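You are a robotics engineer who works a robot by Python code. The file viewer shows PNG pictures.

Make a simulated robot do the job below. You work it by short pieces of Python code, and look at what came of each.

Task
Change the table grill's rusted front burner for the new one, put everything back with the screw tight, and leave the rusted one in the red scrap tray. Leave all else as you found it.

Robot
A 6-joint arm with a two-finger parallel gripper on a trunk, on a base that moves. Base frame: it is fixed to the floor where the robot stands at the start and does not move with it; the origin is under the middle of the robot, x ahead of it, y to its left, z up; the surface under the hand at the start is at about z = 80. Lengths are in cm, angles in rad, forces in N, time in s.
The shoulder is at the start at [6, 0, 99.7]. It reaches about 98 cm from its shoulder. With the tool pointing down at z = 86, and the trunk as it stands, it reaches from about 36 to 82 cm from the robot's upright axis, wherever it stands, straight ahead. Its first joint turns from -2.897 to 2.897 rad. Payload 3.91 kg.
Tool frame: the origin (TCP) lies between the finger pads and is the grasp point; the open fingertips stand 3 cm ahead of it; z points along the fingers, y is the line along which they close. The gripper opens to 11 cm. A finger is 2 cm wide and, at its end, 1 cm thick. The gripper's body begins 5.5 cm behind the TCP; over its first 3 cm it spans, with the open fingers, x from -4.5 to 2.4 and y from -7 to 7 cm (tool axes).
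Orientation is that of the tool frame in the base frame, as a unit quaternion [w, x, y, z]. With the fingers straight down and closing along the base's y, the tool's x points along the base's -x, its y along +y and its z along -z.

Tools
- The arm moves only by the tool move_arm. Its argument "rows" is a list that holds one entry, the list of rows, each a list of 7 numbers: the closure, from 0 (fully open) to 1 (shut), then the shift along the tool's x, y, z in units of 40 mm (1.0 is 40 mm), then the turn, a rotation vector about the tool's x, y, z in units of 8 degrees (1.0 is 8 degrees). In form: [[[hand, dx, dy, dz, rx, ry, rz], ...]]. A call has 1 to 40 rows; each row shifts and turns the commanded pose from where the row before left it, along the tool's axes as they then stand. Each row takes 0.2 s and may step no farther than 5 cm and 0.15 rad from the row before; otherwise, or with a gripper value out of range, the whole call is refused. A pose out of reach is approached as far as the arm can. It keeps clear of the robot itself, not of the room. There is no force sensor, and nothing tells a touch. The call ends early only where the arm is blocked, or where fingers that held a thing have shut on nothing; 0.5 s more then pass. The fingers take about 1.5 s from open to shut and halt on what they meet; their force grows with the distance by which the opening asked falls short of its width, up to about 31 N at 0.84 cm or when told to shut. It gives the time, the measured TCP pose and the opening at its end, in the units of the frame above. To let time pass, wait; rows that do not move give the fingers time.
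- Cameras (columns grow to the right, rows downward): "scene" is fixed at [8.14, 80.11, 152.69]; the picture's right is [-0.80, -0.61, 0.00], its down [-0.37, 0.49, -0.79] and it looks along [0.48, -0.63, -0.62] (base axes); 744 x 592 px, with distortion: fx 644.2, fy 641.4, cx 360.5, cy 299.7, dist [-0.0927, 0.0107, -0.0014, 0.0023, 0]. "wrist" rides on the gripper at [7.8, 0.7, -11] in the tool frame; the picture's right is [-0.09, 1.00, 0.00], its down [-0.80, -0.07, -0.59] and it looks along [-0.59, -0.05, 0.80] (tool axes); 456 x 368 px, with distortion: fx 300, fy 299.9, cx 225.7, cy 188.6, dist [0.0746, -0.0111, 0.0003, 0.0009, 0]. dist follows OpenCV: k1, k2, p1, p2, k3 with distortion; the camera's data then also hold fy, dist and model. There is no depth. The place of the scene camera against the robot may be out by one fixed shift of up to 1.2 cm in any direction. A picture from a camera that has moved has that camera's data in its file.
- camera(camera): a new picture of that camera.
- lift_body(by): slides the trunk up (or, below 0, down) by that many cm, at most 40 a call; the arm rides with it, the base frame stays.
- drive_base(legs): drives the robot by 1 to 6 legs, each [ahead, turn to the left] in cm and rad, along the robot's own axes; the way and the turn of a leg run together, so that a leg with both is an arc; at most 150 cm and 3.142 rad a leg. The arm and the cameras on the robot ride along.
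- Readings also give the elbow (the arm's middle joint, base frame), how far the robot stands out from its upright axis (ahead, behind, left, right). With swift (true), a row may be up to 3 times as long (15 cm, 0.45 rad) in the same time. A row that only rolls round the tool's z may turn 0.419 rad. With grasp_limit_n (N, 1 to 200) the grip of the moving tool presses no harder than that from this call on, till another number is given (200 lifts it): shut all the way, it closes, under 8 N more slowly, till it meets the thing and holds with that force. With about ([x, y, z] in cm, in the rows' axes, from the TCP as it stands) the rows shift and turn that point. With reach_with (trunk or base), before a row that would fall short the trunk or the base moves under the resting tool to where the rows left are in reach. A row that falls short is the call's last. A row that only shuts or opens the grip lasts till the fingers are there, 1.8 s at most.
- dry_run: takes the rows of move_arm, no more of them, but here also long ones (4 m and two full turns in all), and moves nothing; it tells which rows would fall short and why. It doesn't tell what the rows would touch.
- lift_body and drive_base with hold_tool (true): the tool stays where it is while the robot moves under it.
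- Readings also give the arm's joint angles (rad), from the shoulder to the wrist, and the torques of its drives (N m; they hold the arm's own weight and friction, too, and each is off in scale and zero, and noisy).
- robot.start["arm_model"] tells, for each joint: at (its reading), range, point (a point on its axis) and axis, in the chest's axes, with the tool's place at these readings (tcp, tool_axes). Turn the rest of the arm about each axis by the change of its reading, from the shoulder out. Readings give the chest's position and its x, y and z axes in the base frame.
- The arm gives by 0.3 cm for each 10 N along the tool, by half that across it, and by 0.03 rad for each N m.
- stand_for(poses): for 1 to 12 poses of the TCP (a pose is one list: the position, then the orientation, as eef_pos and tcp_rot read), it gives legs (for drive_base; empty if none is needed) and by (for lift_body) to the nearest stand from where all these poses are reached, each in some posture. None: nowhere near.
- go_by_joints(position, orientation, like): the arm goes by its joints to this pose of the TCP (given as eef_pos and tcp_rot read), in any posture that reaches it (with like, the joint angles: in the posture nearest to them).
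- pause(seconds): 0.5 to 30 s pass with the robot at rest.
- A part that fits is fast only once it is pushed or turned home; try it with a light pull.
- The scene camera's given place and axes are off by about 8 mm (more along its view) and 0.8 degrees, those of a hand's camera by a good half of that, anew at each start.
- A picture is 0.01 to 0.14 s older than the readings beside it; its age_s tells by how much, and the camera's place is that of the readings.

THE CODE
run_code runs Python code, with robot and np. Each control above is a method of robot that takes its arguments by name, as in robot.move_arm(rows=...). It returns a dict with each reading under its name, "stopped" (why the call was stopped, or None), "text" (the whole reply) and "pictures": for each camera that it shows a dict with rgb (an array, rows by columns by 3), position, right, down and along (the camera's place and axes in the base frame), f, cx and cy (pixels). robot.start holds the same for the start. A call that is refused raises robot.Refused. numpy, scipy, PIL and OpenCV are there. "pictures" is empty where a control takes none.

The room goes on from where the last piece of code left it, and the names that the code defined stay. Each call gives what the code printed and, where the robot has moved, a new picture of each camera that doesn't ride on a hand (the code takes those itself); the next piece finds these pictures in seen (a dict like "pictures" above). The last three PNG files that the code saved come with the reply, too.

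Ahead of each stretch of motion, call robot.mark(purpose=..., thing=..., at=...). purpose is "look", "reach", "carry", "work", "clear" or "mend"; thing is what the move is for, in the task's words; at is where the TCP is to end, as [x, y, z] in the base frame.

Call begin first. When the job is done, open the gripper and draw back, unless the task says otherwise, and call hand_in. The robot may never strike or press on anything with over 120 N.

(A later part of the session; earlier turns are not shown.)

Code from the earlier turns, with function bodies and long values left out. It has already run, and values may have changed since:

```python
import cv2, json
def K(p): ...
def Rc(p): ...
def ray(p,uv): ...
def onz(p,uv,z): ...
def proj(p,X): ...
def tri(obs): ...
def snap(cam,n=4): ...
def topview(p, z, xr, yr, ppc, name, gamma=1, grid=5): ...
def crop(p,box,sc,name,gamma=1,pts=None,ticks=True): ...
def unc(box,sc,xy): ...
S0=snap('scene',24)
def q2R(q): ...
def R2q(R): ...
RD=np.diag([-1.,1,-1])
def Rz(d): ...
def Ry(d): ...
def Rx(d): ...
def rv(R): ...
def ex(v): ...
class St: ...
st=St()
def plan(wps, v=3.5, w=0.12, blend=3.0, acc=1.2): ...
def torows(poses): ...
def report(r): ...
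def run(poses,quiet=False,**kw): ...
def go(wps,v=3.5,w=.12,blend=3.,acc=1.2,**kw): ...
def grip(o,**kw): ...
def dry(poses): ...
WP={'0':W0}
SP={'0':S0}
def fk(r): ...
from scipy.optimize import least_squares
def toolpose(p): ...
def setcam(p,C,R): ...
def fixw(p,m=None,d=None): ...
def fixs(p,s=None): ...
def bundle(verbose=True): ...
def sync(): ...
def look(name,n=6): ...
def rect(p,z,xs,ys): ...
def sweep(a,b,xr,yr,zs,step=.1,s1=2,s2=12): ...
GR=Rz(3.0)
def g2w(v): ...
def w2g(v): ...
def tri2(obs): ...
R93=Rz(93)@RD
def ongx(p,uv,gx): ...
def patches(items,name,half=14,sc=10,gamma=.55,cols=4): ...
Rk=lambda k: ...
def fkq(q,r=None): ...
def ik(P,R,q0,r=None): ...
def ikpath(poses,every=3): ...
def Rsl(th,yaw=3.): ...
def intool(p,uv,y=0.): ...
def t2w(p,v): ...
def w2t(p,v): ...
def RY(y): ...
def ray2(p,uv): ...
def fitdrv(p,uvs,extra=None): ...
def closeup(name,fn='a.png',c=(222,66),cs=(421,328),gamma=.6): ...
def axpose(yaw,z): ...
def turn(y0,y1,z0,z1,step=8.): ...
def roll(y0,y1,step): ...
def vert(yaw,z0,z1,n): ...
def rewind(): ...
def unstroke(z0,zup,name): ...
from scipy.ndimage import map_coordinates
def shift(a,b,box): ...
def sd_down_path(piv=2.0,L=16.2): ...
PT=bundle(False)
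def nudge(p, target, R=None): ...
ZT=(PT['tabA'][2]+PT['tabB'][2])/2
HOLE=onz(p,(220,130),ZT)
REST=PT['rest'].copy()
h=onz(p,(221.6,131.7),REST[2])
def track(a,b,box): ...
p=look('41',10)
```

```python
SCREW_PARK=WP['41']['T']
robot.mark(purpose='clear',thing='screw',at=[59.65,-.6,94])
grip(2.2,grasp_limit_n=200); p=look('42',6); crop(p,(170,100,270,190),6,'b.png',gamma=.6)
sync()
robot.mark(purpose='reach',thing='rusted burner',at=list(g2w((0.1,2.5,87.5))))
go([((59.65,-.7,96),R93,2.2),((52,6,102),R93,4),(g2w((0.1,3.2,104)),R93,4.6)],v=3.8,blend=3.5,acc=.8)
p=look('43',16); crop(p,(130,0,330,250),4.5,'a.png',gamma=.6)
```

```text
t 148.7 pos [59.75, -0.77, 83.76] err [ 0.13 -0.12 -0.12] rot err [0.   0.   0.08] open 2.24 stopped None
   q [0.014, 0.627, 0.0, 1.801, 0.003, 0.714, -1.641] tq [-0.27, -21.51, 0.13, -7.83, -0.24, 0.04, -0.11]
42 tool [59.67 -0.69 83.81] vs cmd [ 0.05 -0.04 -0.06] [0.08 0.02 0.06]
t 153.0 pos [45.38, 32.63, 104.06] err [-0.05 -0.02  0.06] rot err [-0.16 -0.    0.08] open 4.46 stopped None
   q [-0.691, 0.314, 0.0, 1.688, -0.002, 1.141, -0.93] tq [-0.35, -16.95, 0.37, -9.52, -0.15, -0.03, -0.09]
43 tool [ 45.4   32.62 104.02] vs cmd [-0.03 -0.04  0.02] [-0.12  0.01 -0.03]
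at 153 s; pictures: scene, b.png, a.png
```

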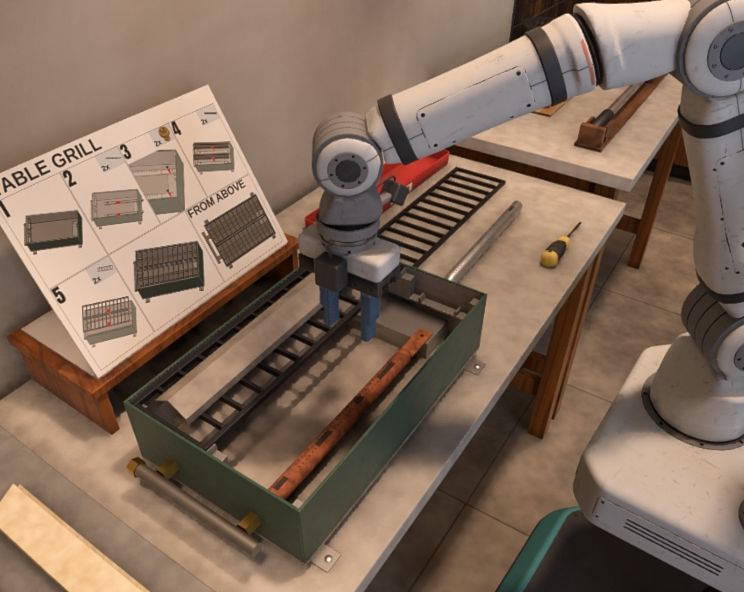

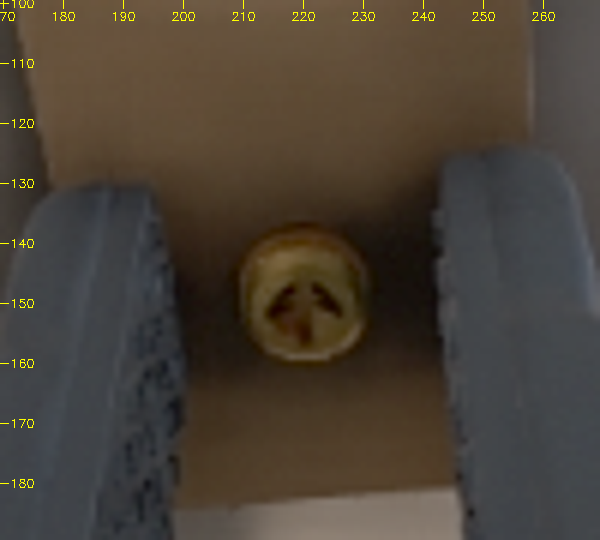

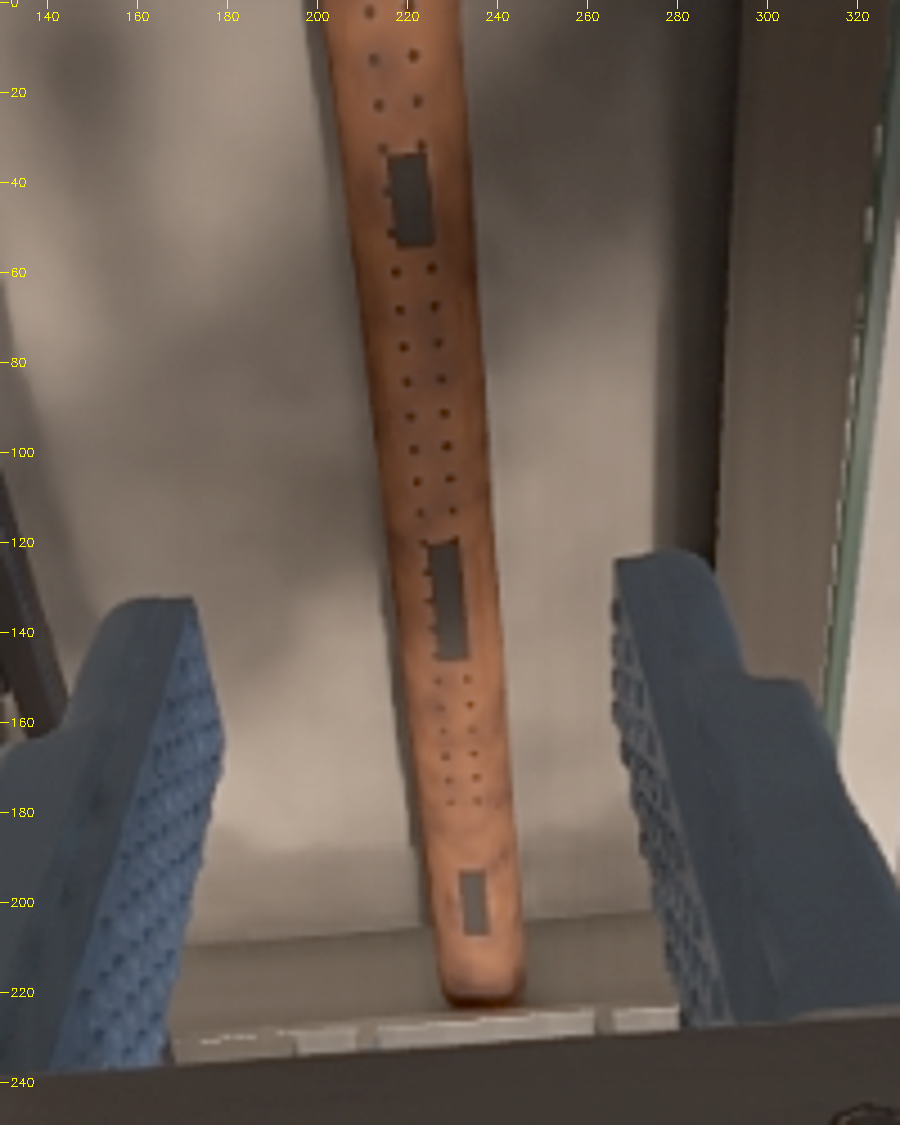

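```python
S=SP['39']
patches([('S39',(280,482)),('S39',(323,438)),('S39',(358,399)),('S39',(385,369)),('43',(235,200)),('43',(237,220)),('13',(58,33)),('11',(231,190))],'b.png',gamma=.7)
for a,b in (((234.7,200),(280.3,482.5)),((229,132.7),(323,438)),((220.7,44),(358,399))):
    X,r=tri([(p,a),(S,b)]); print(w2g(X),r)
X,r=tri([(WP['11'],(231.3,190.3)),(S,(385,369.5))]); print(w2g(X),r)
print('hole',w2g(HOLE),'floor/wall',w2g(onz(p,(250,204),82.2)),'ledge',w2g(onz(p,(237,225.3),88.3)),'mouth',w2g(onz(p,(237,222),86.75)))
topview(p,86.75,(38,54),(26,56),40,'a.png',gamma=.6,grid=1)
topview(S,83.1,(72,96),(-58,0),22,'c.png',gamma=.8,grid=2)
```

```text
[ 0.108 18.251 86.852] [0.01 0.01]
[ 0.008  9.514 86.733] [0.01 0.01]
[-0.011  1.294 86.952] [0.02 0.02]
[ 0.107 -5.983 86.726] [0.03 0.03]
hole [  0.069 -16.686  85.736] floor/wall [-1.825 22.931 82.2  ] ledge [ 0.084 21.009 88.3  ] mouth [ 0.094 21.919 86.75 ]
at 153 s; pictures: b.png, a.png, c.png
```

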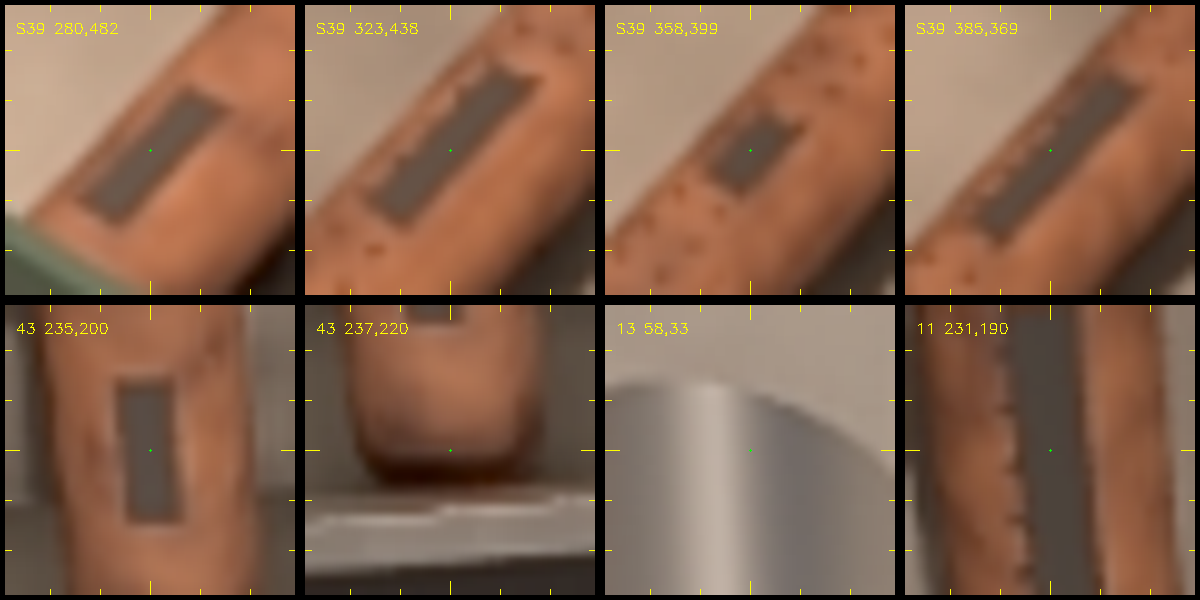

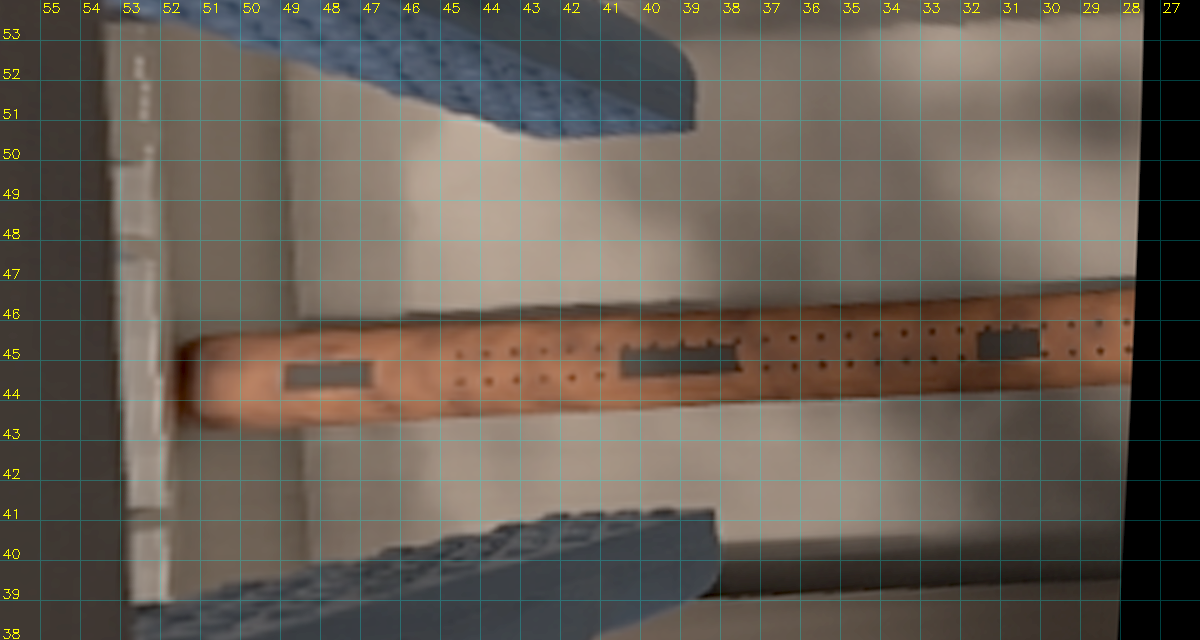

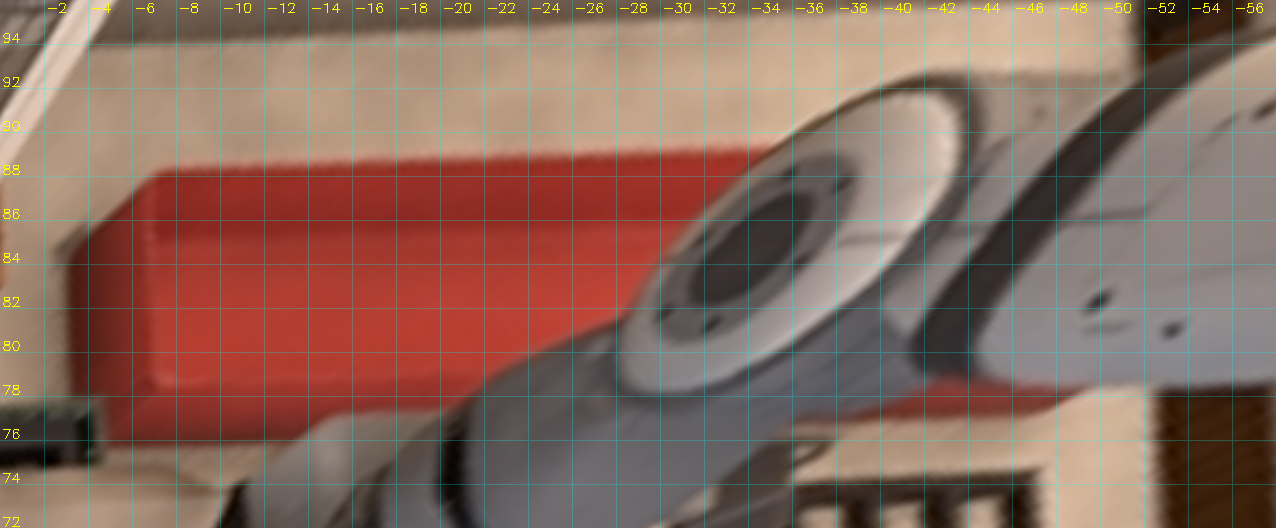

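```python
sync()
go([(g2w((0.07,2.0,87.65)),R93,4.2)],v=3,acc=.6)
p=look('44',8); crop(p,None,2,'a.png',gamma=.6)
grip(0)
p=look('44g',8); BURN_HOME=p['T']; print(w2g(p['T'][0]))
robot.mark(purpose='work',thing='rusted burner',at=list(g2w((0.07,-.7,87.7))))
go([(st.P+GR@np.array([0,-2.7,0.08]),None,0)],v=.5,acc=.2)
p=look('45',8); print(w2g(p['T'][0])); crop(SP['45'],(240,280,480,520),4.5,'b.png',gamma=.6); crop(SP['45'],(245,450,325,515),10,'c.png',gamma=.6)
```

```text
t 155.4 pos [45.55, 31.46, 87.62] err [ 0.08  0.01 -0.03] rot err [-0.25  0.07  0.08] open 4.2 stopped None
   q [-0.674, 0.508, 0.0, 1.89, -0.002, 0.745, -0.948] tq [-0.07, -19.77, -0.1, -7.95, -0.26, -0.02, -0.1]
44 tool [45.52 31.54 87.65] vs cmd [0.05 0.09 0.  ] [-0.18  0.05  0.01]
t 156.6 pos [45.52, 31.43, 87.59] err [ 0.05 -0.02 -0.06] rot err [-0.25  0.07 -0.08] open 2.43 stopped None
   q [-0.674, 0.508, 0.0, 1.892, -0.002, 0.744, -0.946] tq [-0.15, -18.74, 0.03, -7.67, -0.22, 0.08, -0.17]
44g tool [45.48 31.5  87.61] vs cmd [ 0.01  0.05 -0.04] [-0.19  0.07 -0.1 ]
[ 0.085  2.051 87.614]
t 158.8 pos [45.7, 28.88, 87.61] err [ 0.09  0.13 -0.12] rot err [-0.25  0.07  0.08] open 2.43 stopped None
   q [-0.63, 0.48, 0.0, 1.937, -0.003, 0.728, -0.991] tq [-0.17, -19.51, 0.11, -8.44, -0.24, 0.08, -0.03]
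45 tool [45.7  28.89 87.66] vs cmd [ 0.09  0.14 -0.07] [-0.24  0.11 -0.01]
[ 0.168 -0.57  87.659]
at 159 s; pictures: scene, a.png, b.png, c.png
```

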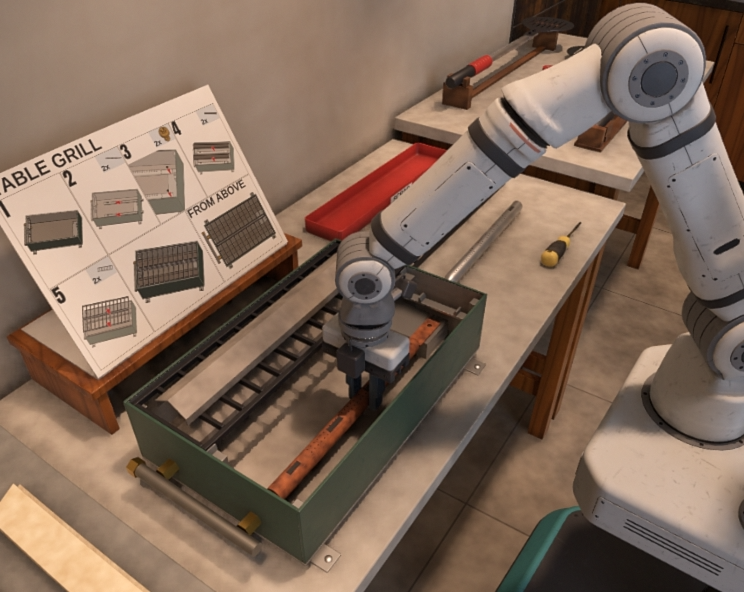

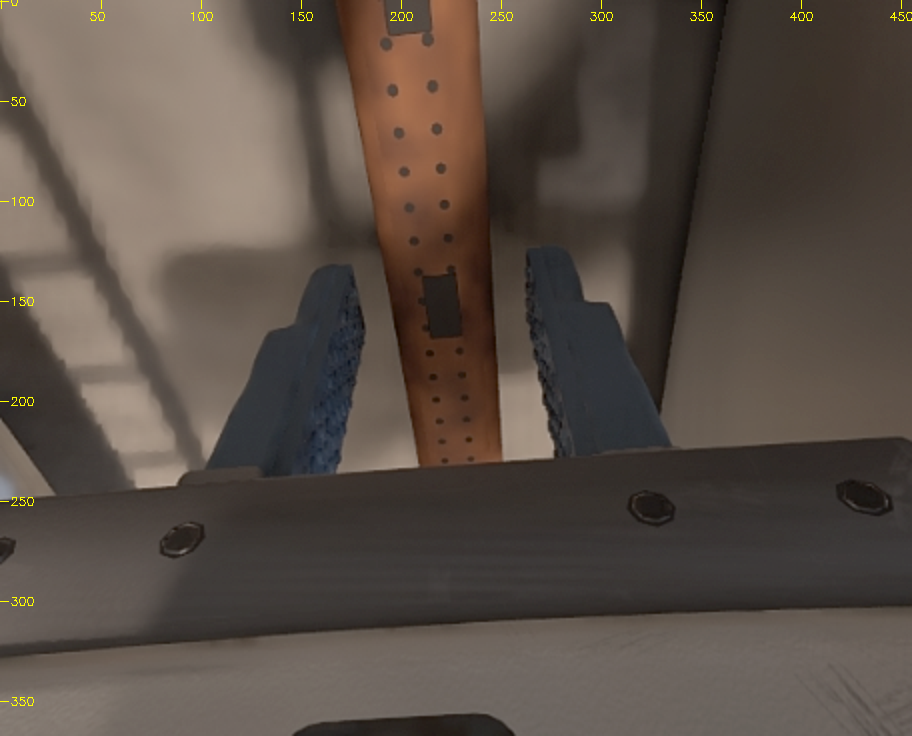

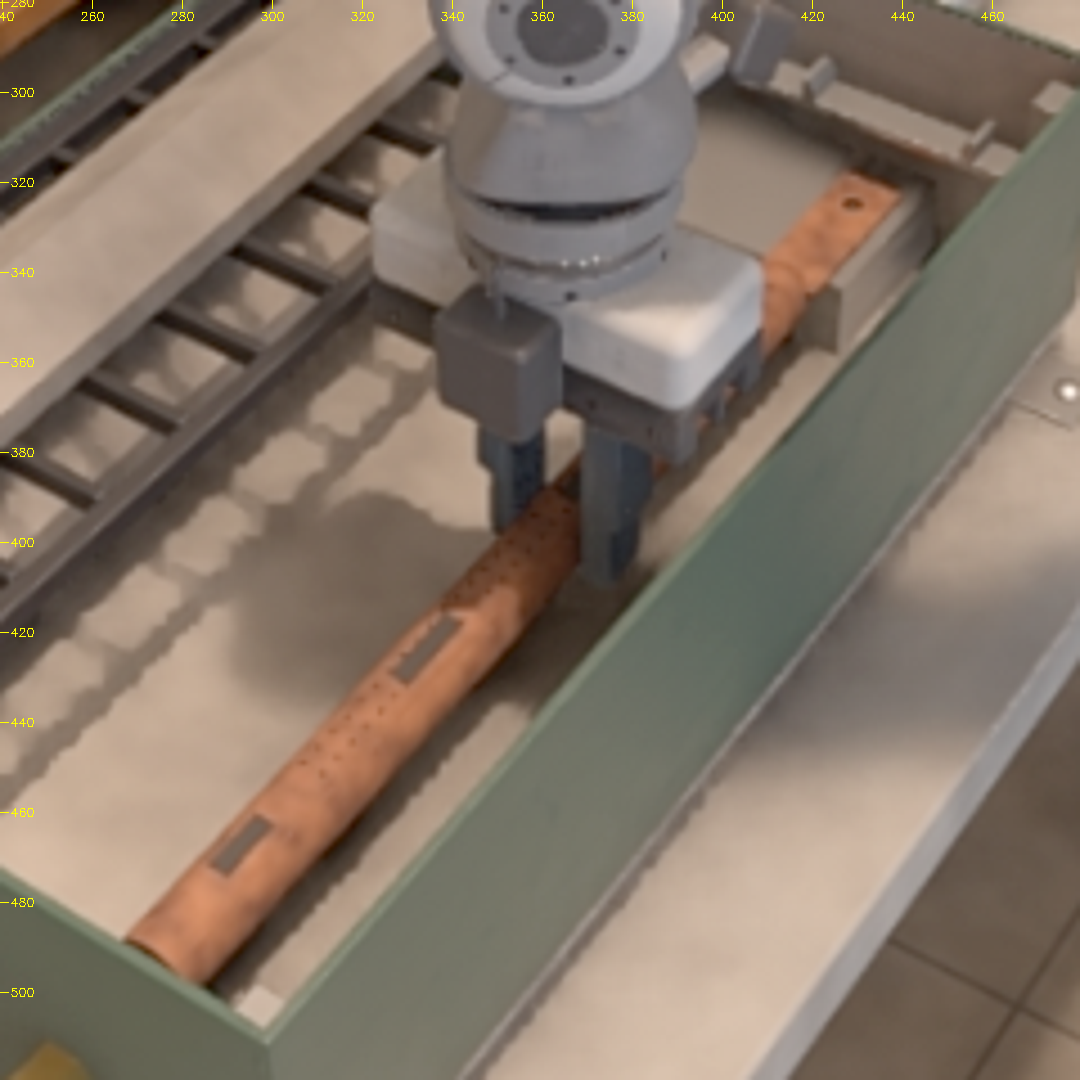

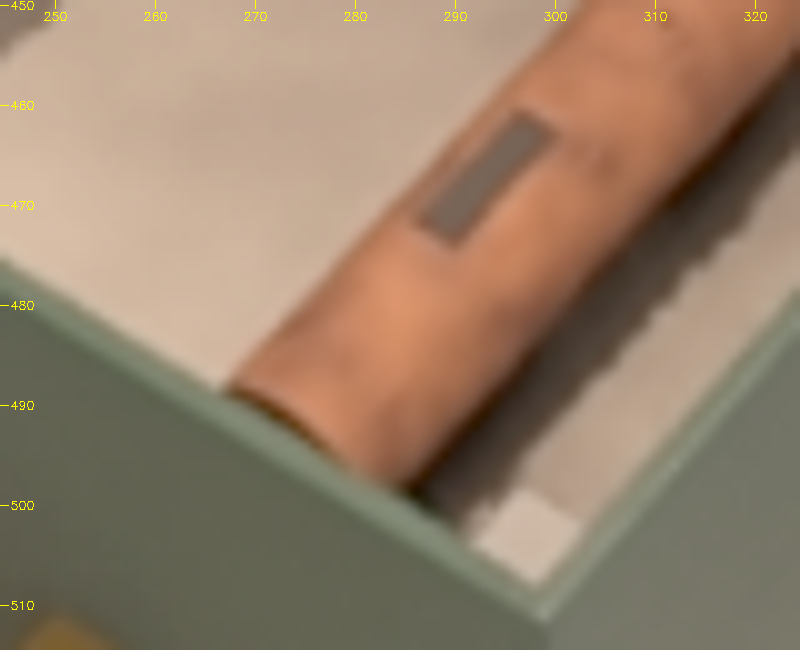

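```python
robot.mark(purpose='carry',thing='rusted burner',at=[83.3,-29.8,83.5])
go([(st.P+np.array([0,0,1.4]),None,0)],v=.4,acc=.2)
p=look('46',6)
def gshift(a,b,box):
    A,B=[cv2.GaussianBlur(np.log(x['rgb'].astype(float).mean(2)+10),(0,0),1.) for x in (a,b)]; A=A-cv2.GaussianBlur(A,(0,0),5);B=B-cv2.GaussianBlur(B,(0,0),5)
    U,V=np.meshgrid(np.arange(box[0],box[2]),np.arange(box[1],box[3])); a0=A[V,U].ravel()
    f=lambda x:map_coordinates(B,[V+x[1],U+x[0]],order=3).ravel()*x[2]+x[3]-a0
    return least_squares(f,[0.1,0.1,1,0]).x[:3]
print(gshift(WP['44g'],p,(188,10,222,70)),gshift(WP['44g'],p,(212,170,240,225)))
crop(SP['46'],(240,280,480,520),4,'b.png',gamma=.6); crop(SP['46'],(245,450,325,515),10,'c.png',gamma=.6)
```

```text
t 160.5 pos [45.78, 28.93, 89.14] err [0.17 0.18 0.01] rot err [ 0.41 -0.07 -0.08] open 2.43 stopped None
   q [-0.625, 0.454, 0.0, 1.932, 0.009, 0.75, -1.004] tq [0.79, -20.01, 0.5, -8.38, -0.25, -0.05, -0.13]
46 tool [45.74 28.96 89.15] vs cmd [0.14 0.21 0.02] [ 0.43 -0.03 -0.07]
[-0.008 -0.     1.   ] [0.009 0.048 0.957]
at 160 s; pictures: scene, b.png, c.png
```

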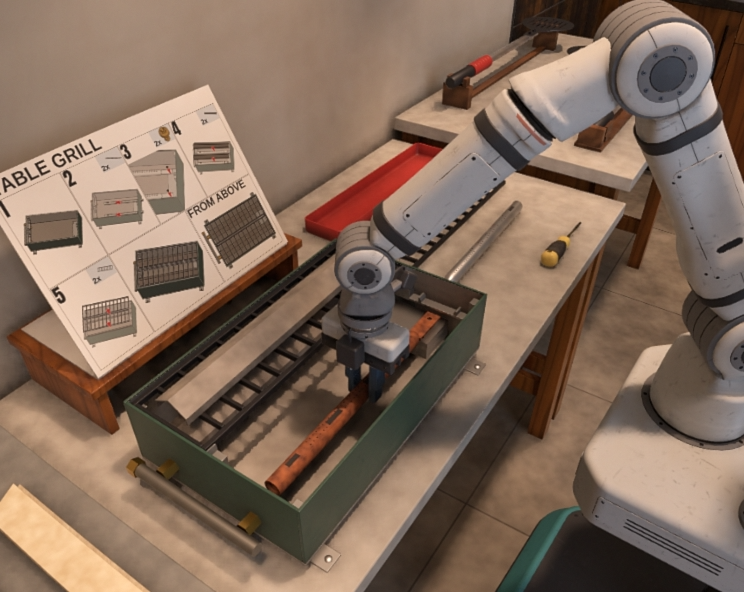

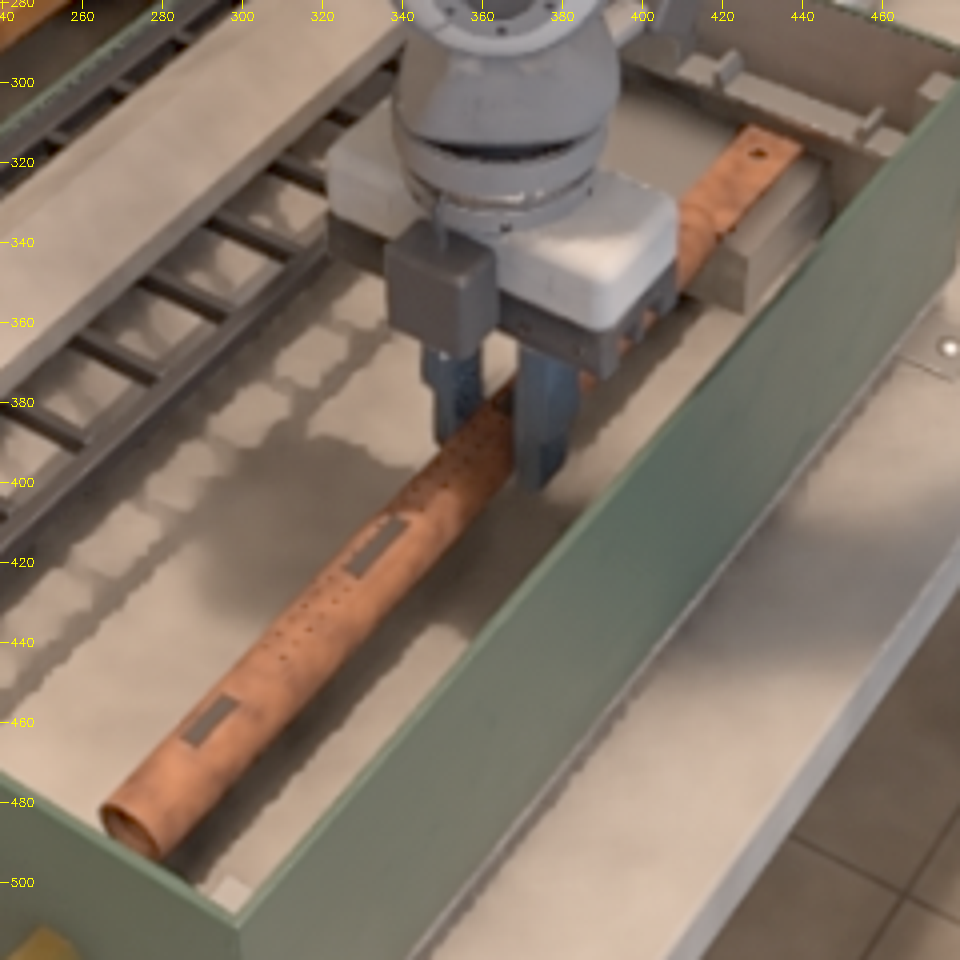

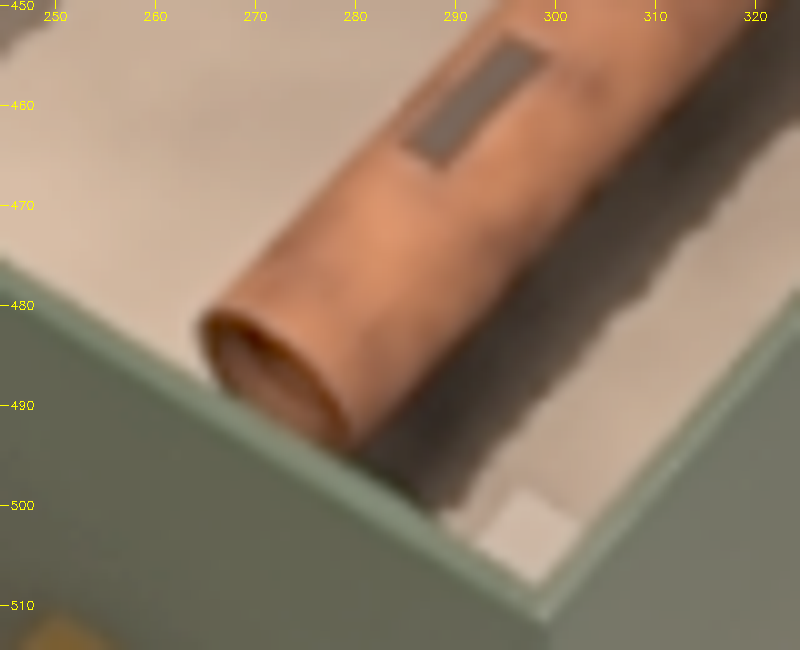

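```python
fixs(S0)
topview(S0,83.1,(74,94),(-58,0),22,'a.png',gamma=.8,grid=2)
topview(S0,80.3,(74,94),(-58,0),22,'b.png',gamma=.8,grid=2)
def Rtray(phi,yaw=2.3): return Rz(yaw)@Ry(-phi)@Rz(90)@RD
RT=Rtray(19); axis=np.array([83.8,-29.3,82.1]); PTR=axis-RT@np.array([0,0,2.0]); print(PTR)
P1=st.P.copy(); P1[2]=100.5
ps=plan([(P1-(0,0,6),None,0,1.5),(P1,None,0),((66,-21,100.5),Rtray(5),0),(PTR+(-.6,0,11),RT,0),(PTR+(0,0,3.6),RT,0,1.5)],v=3.5,blend=3,acc=.7)
ikpath(ps,6); r=dry(ps+[(PTR,RT,0)]); print(len(ps))
```

```text
[ 83.149 -29.326  83.991]
0 [45.6 28.8 89.5] [-0.63  0.45  0.    1.94  0.    0.76 -1.  ] 0.0
6 [ 46.9  25.6 100.5] [-0.56  0.28  0.    1.84 -0.    1.01 -1.06] 0.0
12 [ 54.7   6.7 100.5] [-0.14  0.28  0.    1.84 -0.    0.98 -1.48] 0.0
18 [ 62.4 -12.3 100.5] [ 0.22  0.47  0.    1.56  0.02  1.05 -1.85] 0.0
24 [ 75.8 -25.9  97.2] [ 0.38  0.88  0.    0.93  0.1   1.12 -2.03] 0.0
30 [ 83.  -29.3  88.9] [ 0.4   1.25  0.    0.43  0.15  1.16 -2.05] 0.0
32 [ 83.1 -29.3  87.6] [ 0.4   1.26  0.    0.44  0.15  1.14 -2.05] 0.0
every row is in reach
33
at 160 s; pictures: scene, a.png, b.png
```

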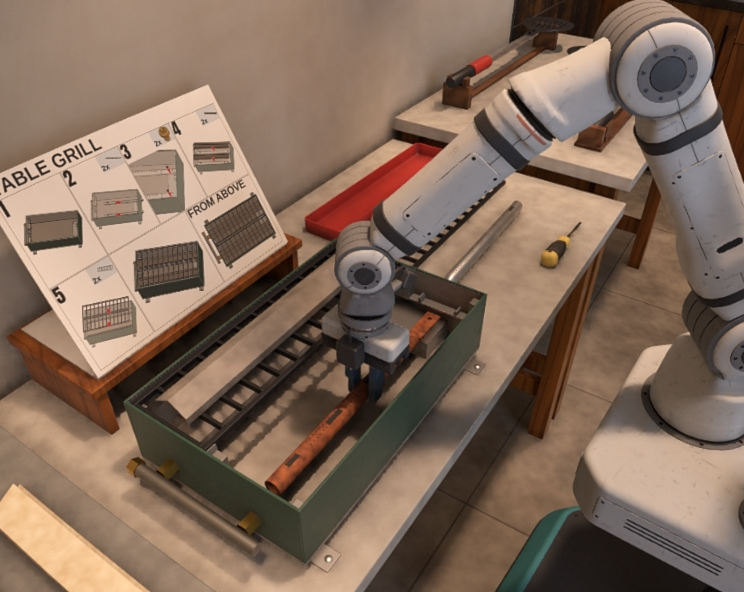

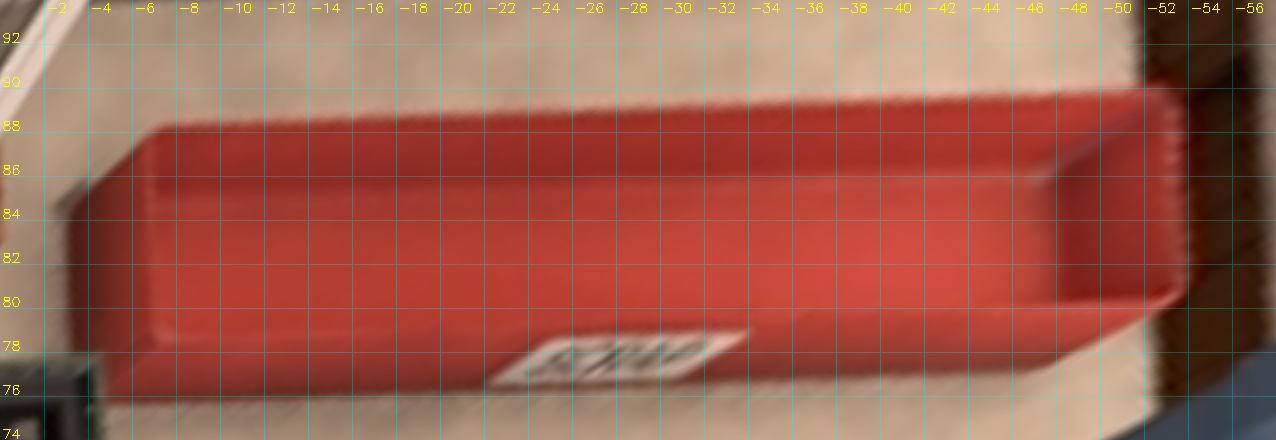

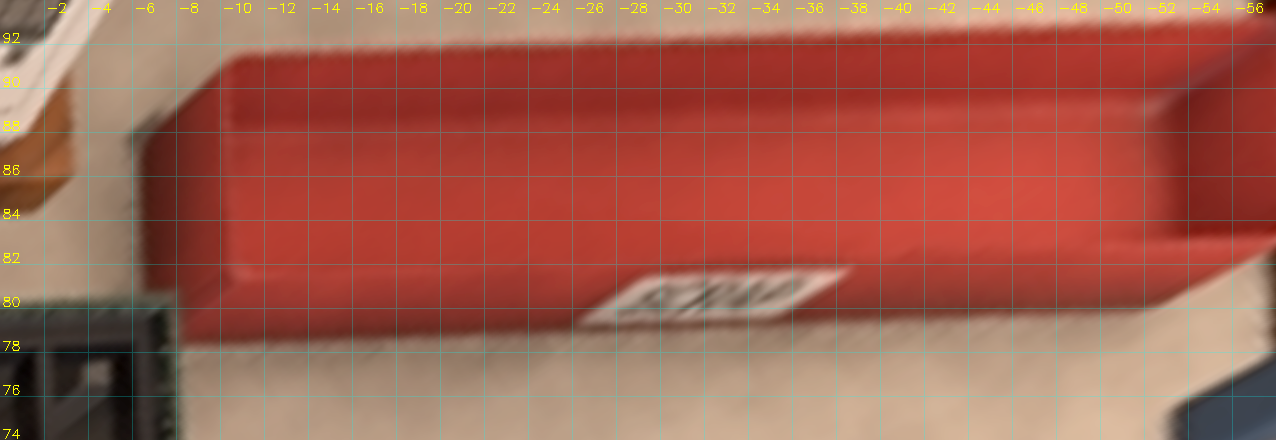

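```python
run(ps)
p=look('47',6); crop(p,None,2.4,'a.png',gamma=.7); crop(SP['47'],(290,100,480,250),6,'b.png',gamma=.7)
print(st.last['chest position'])
```

```text
t 167.7 pos [83.24, -29.24, 87.15] err [ 0.09  0.09 -0.44] rot err [0.16 0.03 0.19] open 2.43 stopped None
   q [0.398, 1.265, 0.0, 0.445, 0.155, 1.136, -2.056] tq [0.8, -32.63, 0.06, -11.52, 0.11, -0.37, -0.15]
47 tool [ 83.17 -29.25  87.24] vs cmd [ 0.02  0.08 -0.35] [0.14 0.09 0.14]
[0.07, 0.05, 99.71]
at 168 s; pictures: scene, a.png, b.png
```

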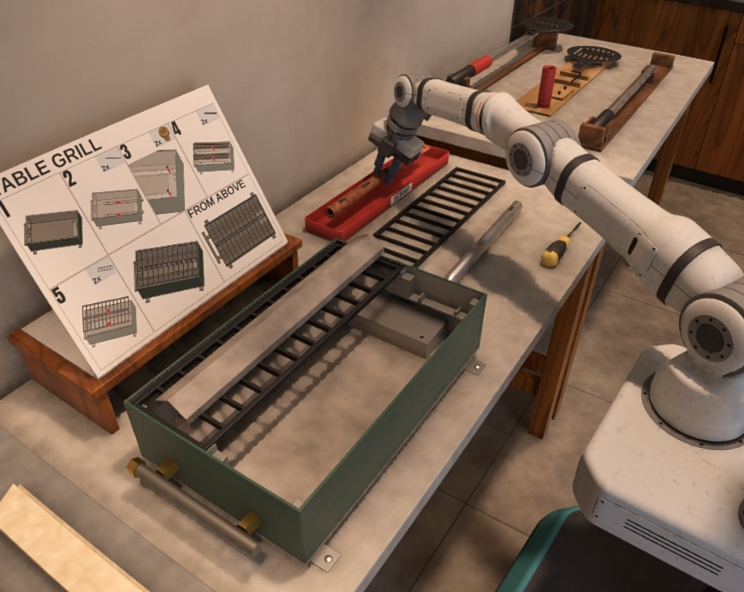

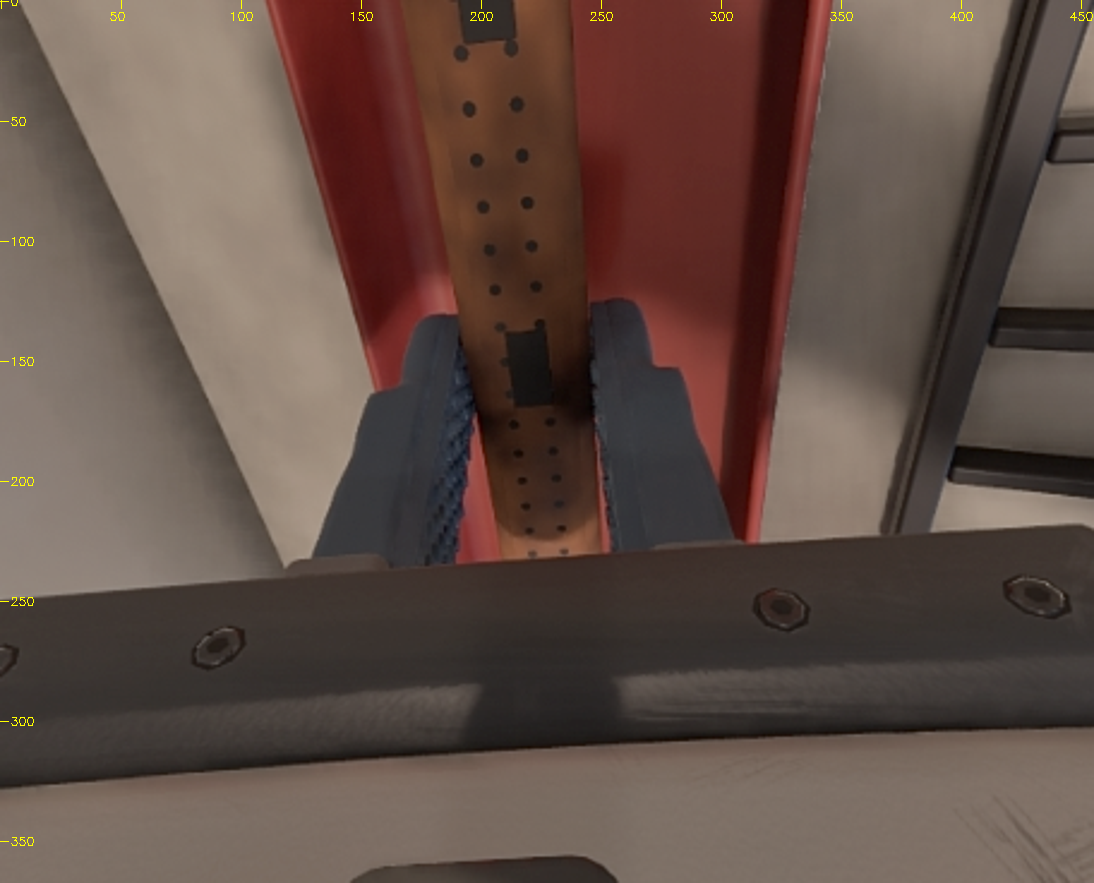

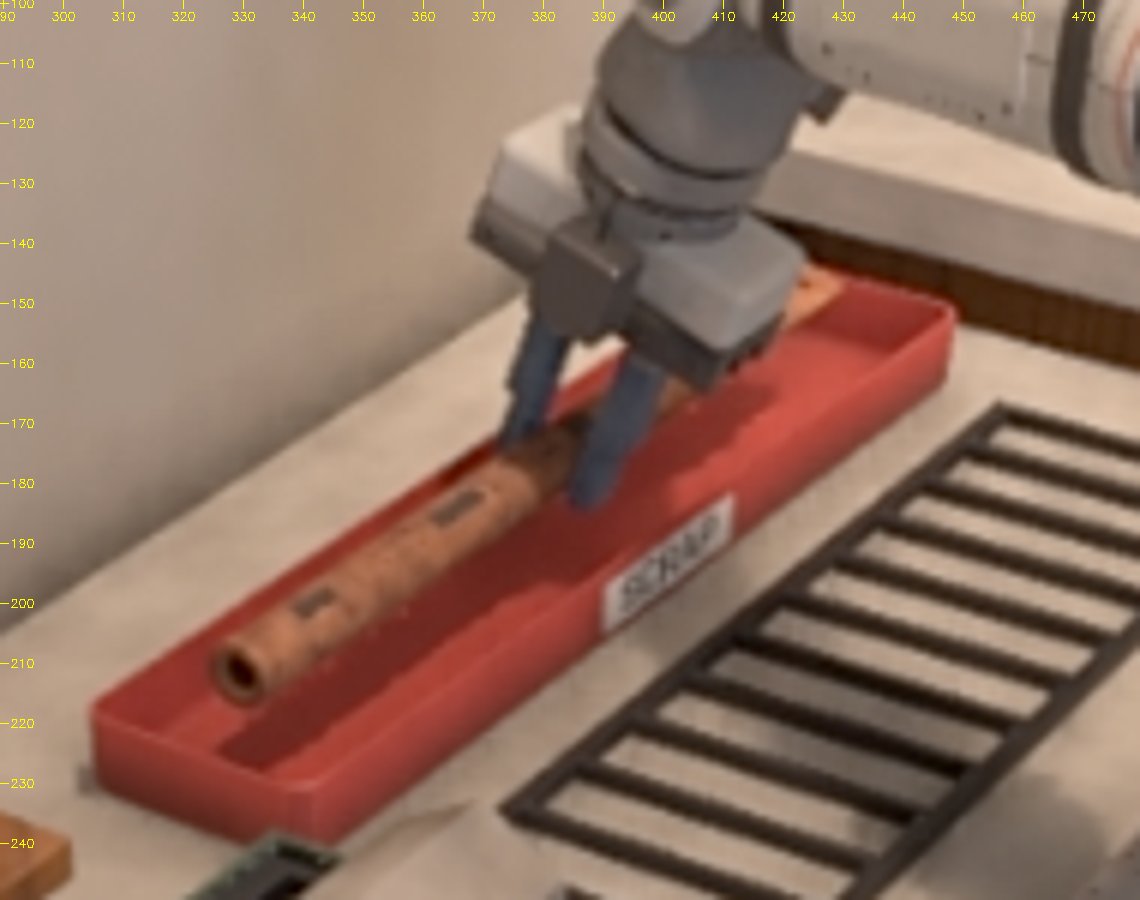

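```python
go([(nudge(p,(83.25,-29.4,84.1)),None,0)],v=1.2,acc=.35)
p=look('48',4)
robot.mark(purpose='clear',thing='rusted burner',at=[81.5,-29.4,92])
grip(3.3); p=look('48o',4); crop(p,None,2,'c.png',gamma=.7)
sync()
d=PT['nvent']-PT['tabhole']; d[2]=0; d/=np.linalg.norm(d); NY=np.degrees(np.arctan2(d[0],-d[1])); NG=PT['tabhole']+18.74*d; print(NY,NG)
go([((82.3,-29.4,89),Rtray(19),3.3)],v=2.5,acc=.8,quiet=True)
robot.mark(purpose='reach',thing='new burner',at=[NG[0],NG[1],83.2])
go([((78,-28.5,95),Rtray(12,-15),3.6),((NG[0]+2,NG[1]-.5,95),RY(NY-75),4.2),((NG[0],NG[1],89),RY(NY-90),4.2)],v=3.5,w=.145,blend=3,acc=.9)
p=look('49',10); crop(p,None,2.4,'a.png',gamma=.7); crop(SP['49'],(290,100,480,250),5,'b.png',gamma=.7)
```

```text
t 169.2 pos [83.23, -29.39, 84.13] err [-0.    0.09 -0.32] rot err [0.17 0.04 0.11] open 2.43 stopped None
   q [0.4, 1.299, 0.0, 0.463, 0.161, 1.087, -2.066] tq [0.38, -33.1, -0.33, -11.03, 0.05, -0.36, -0.07]
48 tool [ 83.22 -29.41  84.07] vs cmd [-0.01  0.07 -0.38] [0.2  0.13 0.09]
t 169.9 pos [83.27, -29.32, 84.22] err [ 0.04  0.16 -0.23] rot err [0.17 0.04 0.11] open 3.35 stopped None
   q [0.4, 1.302, 0.0, 0.454, 0.159, 1.093, -2.065] tq [-0.06, -31.32, 0.12, -10.36, 0.01, -0.26, -0.06]
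48o tool [ 83.27 -29.4   84.15] vs cmd [ 0.04  0.07 -0.3 ] [0.16 0.14 0.11]
4.195892713243617 [ 54.342 -21.627  81.237]
t 176.9 pos [54.34, -21.45, 88.94] err [-0.    0.18 -0.06] rot err [-0.08 -0.08 -0.22] open 4.25 stopped None
   q [0.421, 0.531, 0.0, 1.803, 0.0, 0.808, 1.08] tq [0.41, -20.24, 0.43, -7.74, -0.14, -0.07, -0.16]
49 tool [ 54.29 -21.56  88.97] vs cmd [-0.06  0.07 -0.03] [ 0.   -0.03 -0.28]
at 177 s; pictures: scene, c.png, a.png, b.png
```

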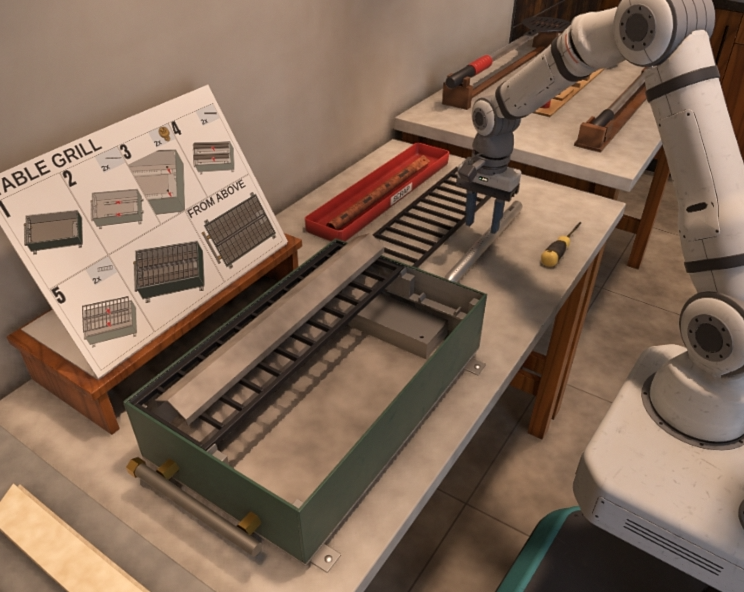

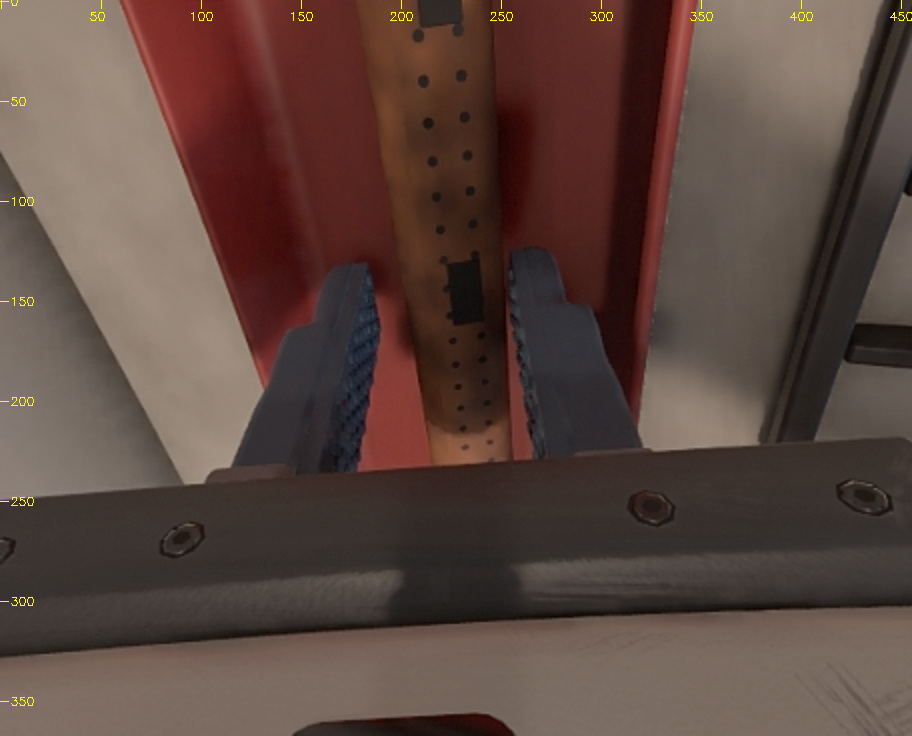

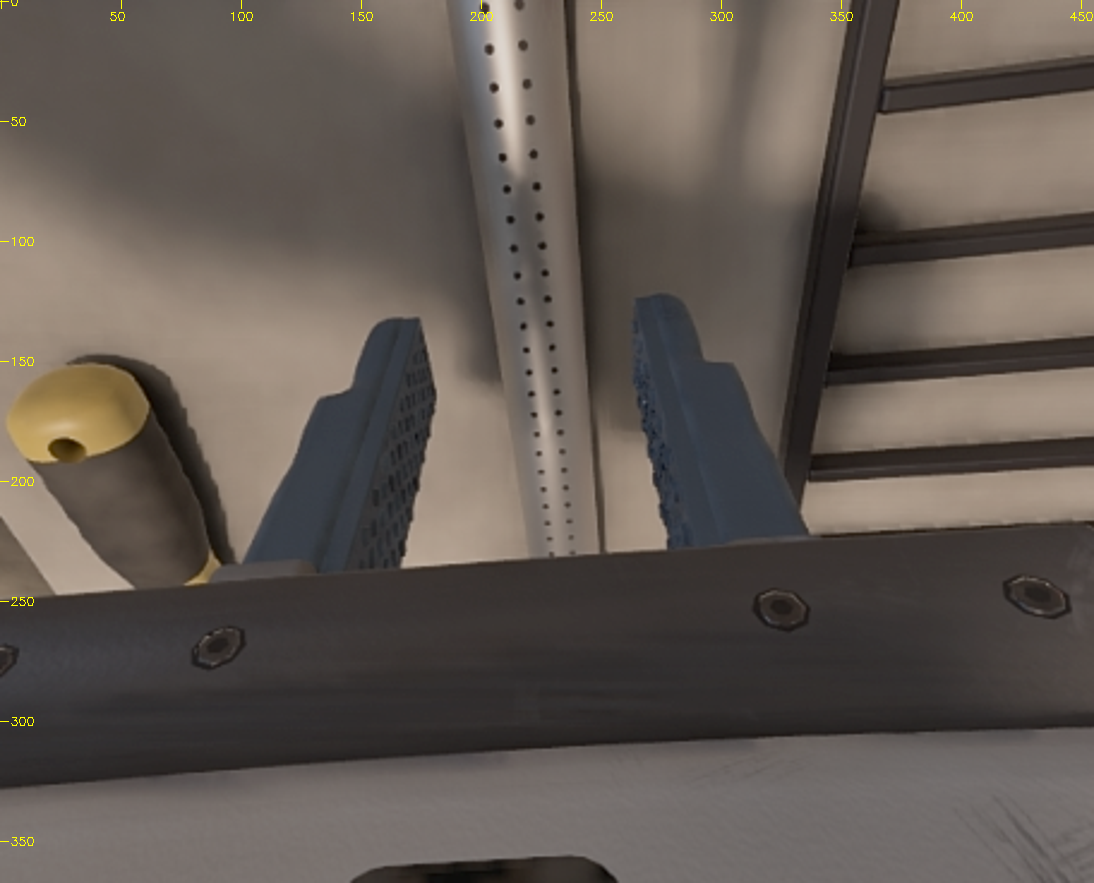

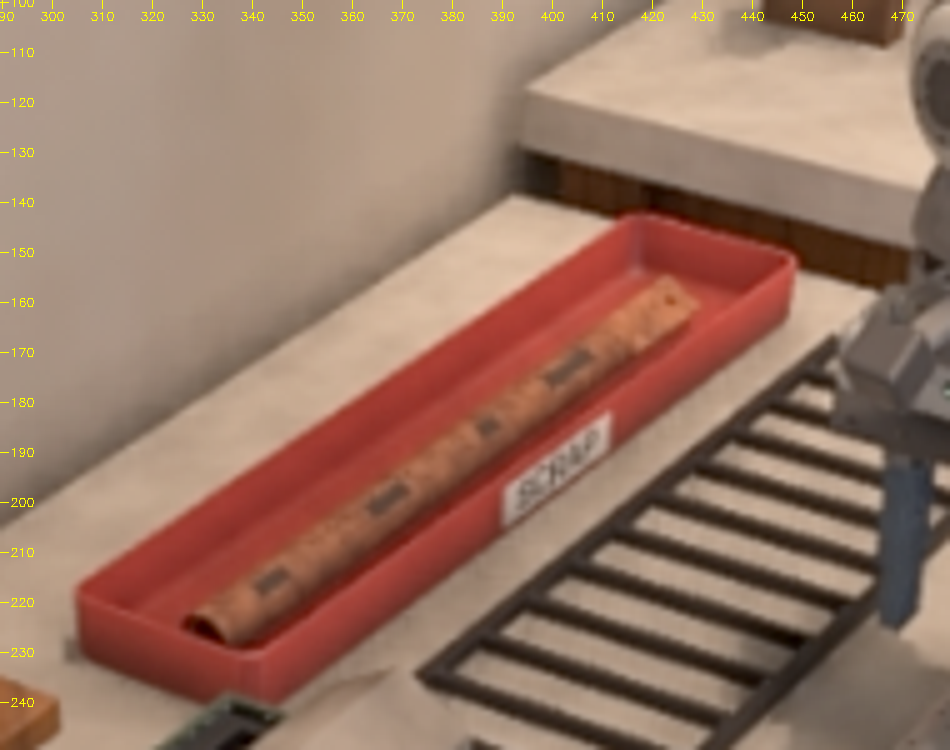

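```python
c=onz(p,[(210.3,19.5),(232,217)],82.37); print(c, np.degrees(np.arctan2(c[1,0]-c[0,0],c[0,1]-c[1,1])), np.interp(-NG[1],-c[:,1],c[:,0]))
sync()
go([((np.interp(-NG[1],-c[:,1],c[:,0]),NG[1],83.25),RY(NY-90),4.0)],v=2,acc=.5)
p=look('50',6)
grip(0)
p=look('50g',10)
im=np.hstack([WP['44g']['rgb'][0:240,150:290],p['rgb'][0:240,150:290]]); crop(im,None,4.4,'a.png',gamma=.7)
print(w2t(p,PT['tabhole']),w2t(p,PT['nvent']),w2t(WP['44g'],HOLE),w2t(WP['44g'],g2w((.108,18.25,86.85))))
```

```text
[[ 53.929 -16.504  82.37 ]
 [ 54.828 -29.793  82.37 ]] 3.8695446596519627 54.275445848968026
t 178.5 pos [54.33, -21.77, 83.3] err [ 0.05 -0.14  0.05] rot err [-0.08 -0.08 -0.15] open 3.94 stopped None
   q [0.422, 0.627, 0.0, 1.824, 0.0, 0.691, 1.077] tq [0.13, -21.5, 0.21, -7.25, -0.21, -0.05, -0.11]
50 tool [ 54.31 -21.76  83.23] vs cmd [ 0.03 -0.13 -0.02] [ 0.01  0.   -0.15]
t 179.3 pos [54.35, -21.77, 83.27] err [ 0.07 -0.14  0.02] rot err [-0.08 -0.08 -0.15] open 2.48 stopped None
   q [0.422, 0.628, 0.0, 1.824, 0.0, 0.691, 1.077] tq [0.43, -21.88, 0.32, -7.32, -0.21, 0.04, -0.11]
50g tool [ 54.32 -21.76  83.19] vs cmd [ 0.04 -0.13 -0.06] [ 0.02  0.03 -0.15]
[18.87  -0.012  1.961] [-16.353   0.078   0.846] [18.731 -0.021  1.937] [-16.201   0.006   0.712]
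at 179 s; pictures: scene, a.png
```

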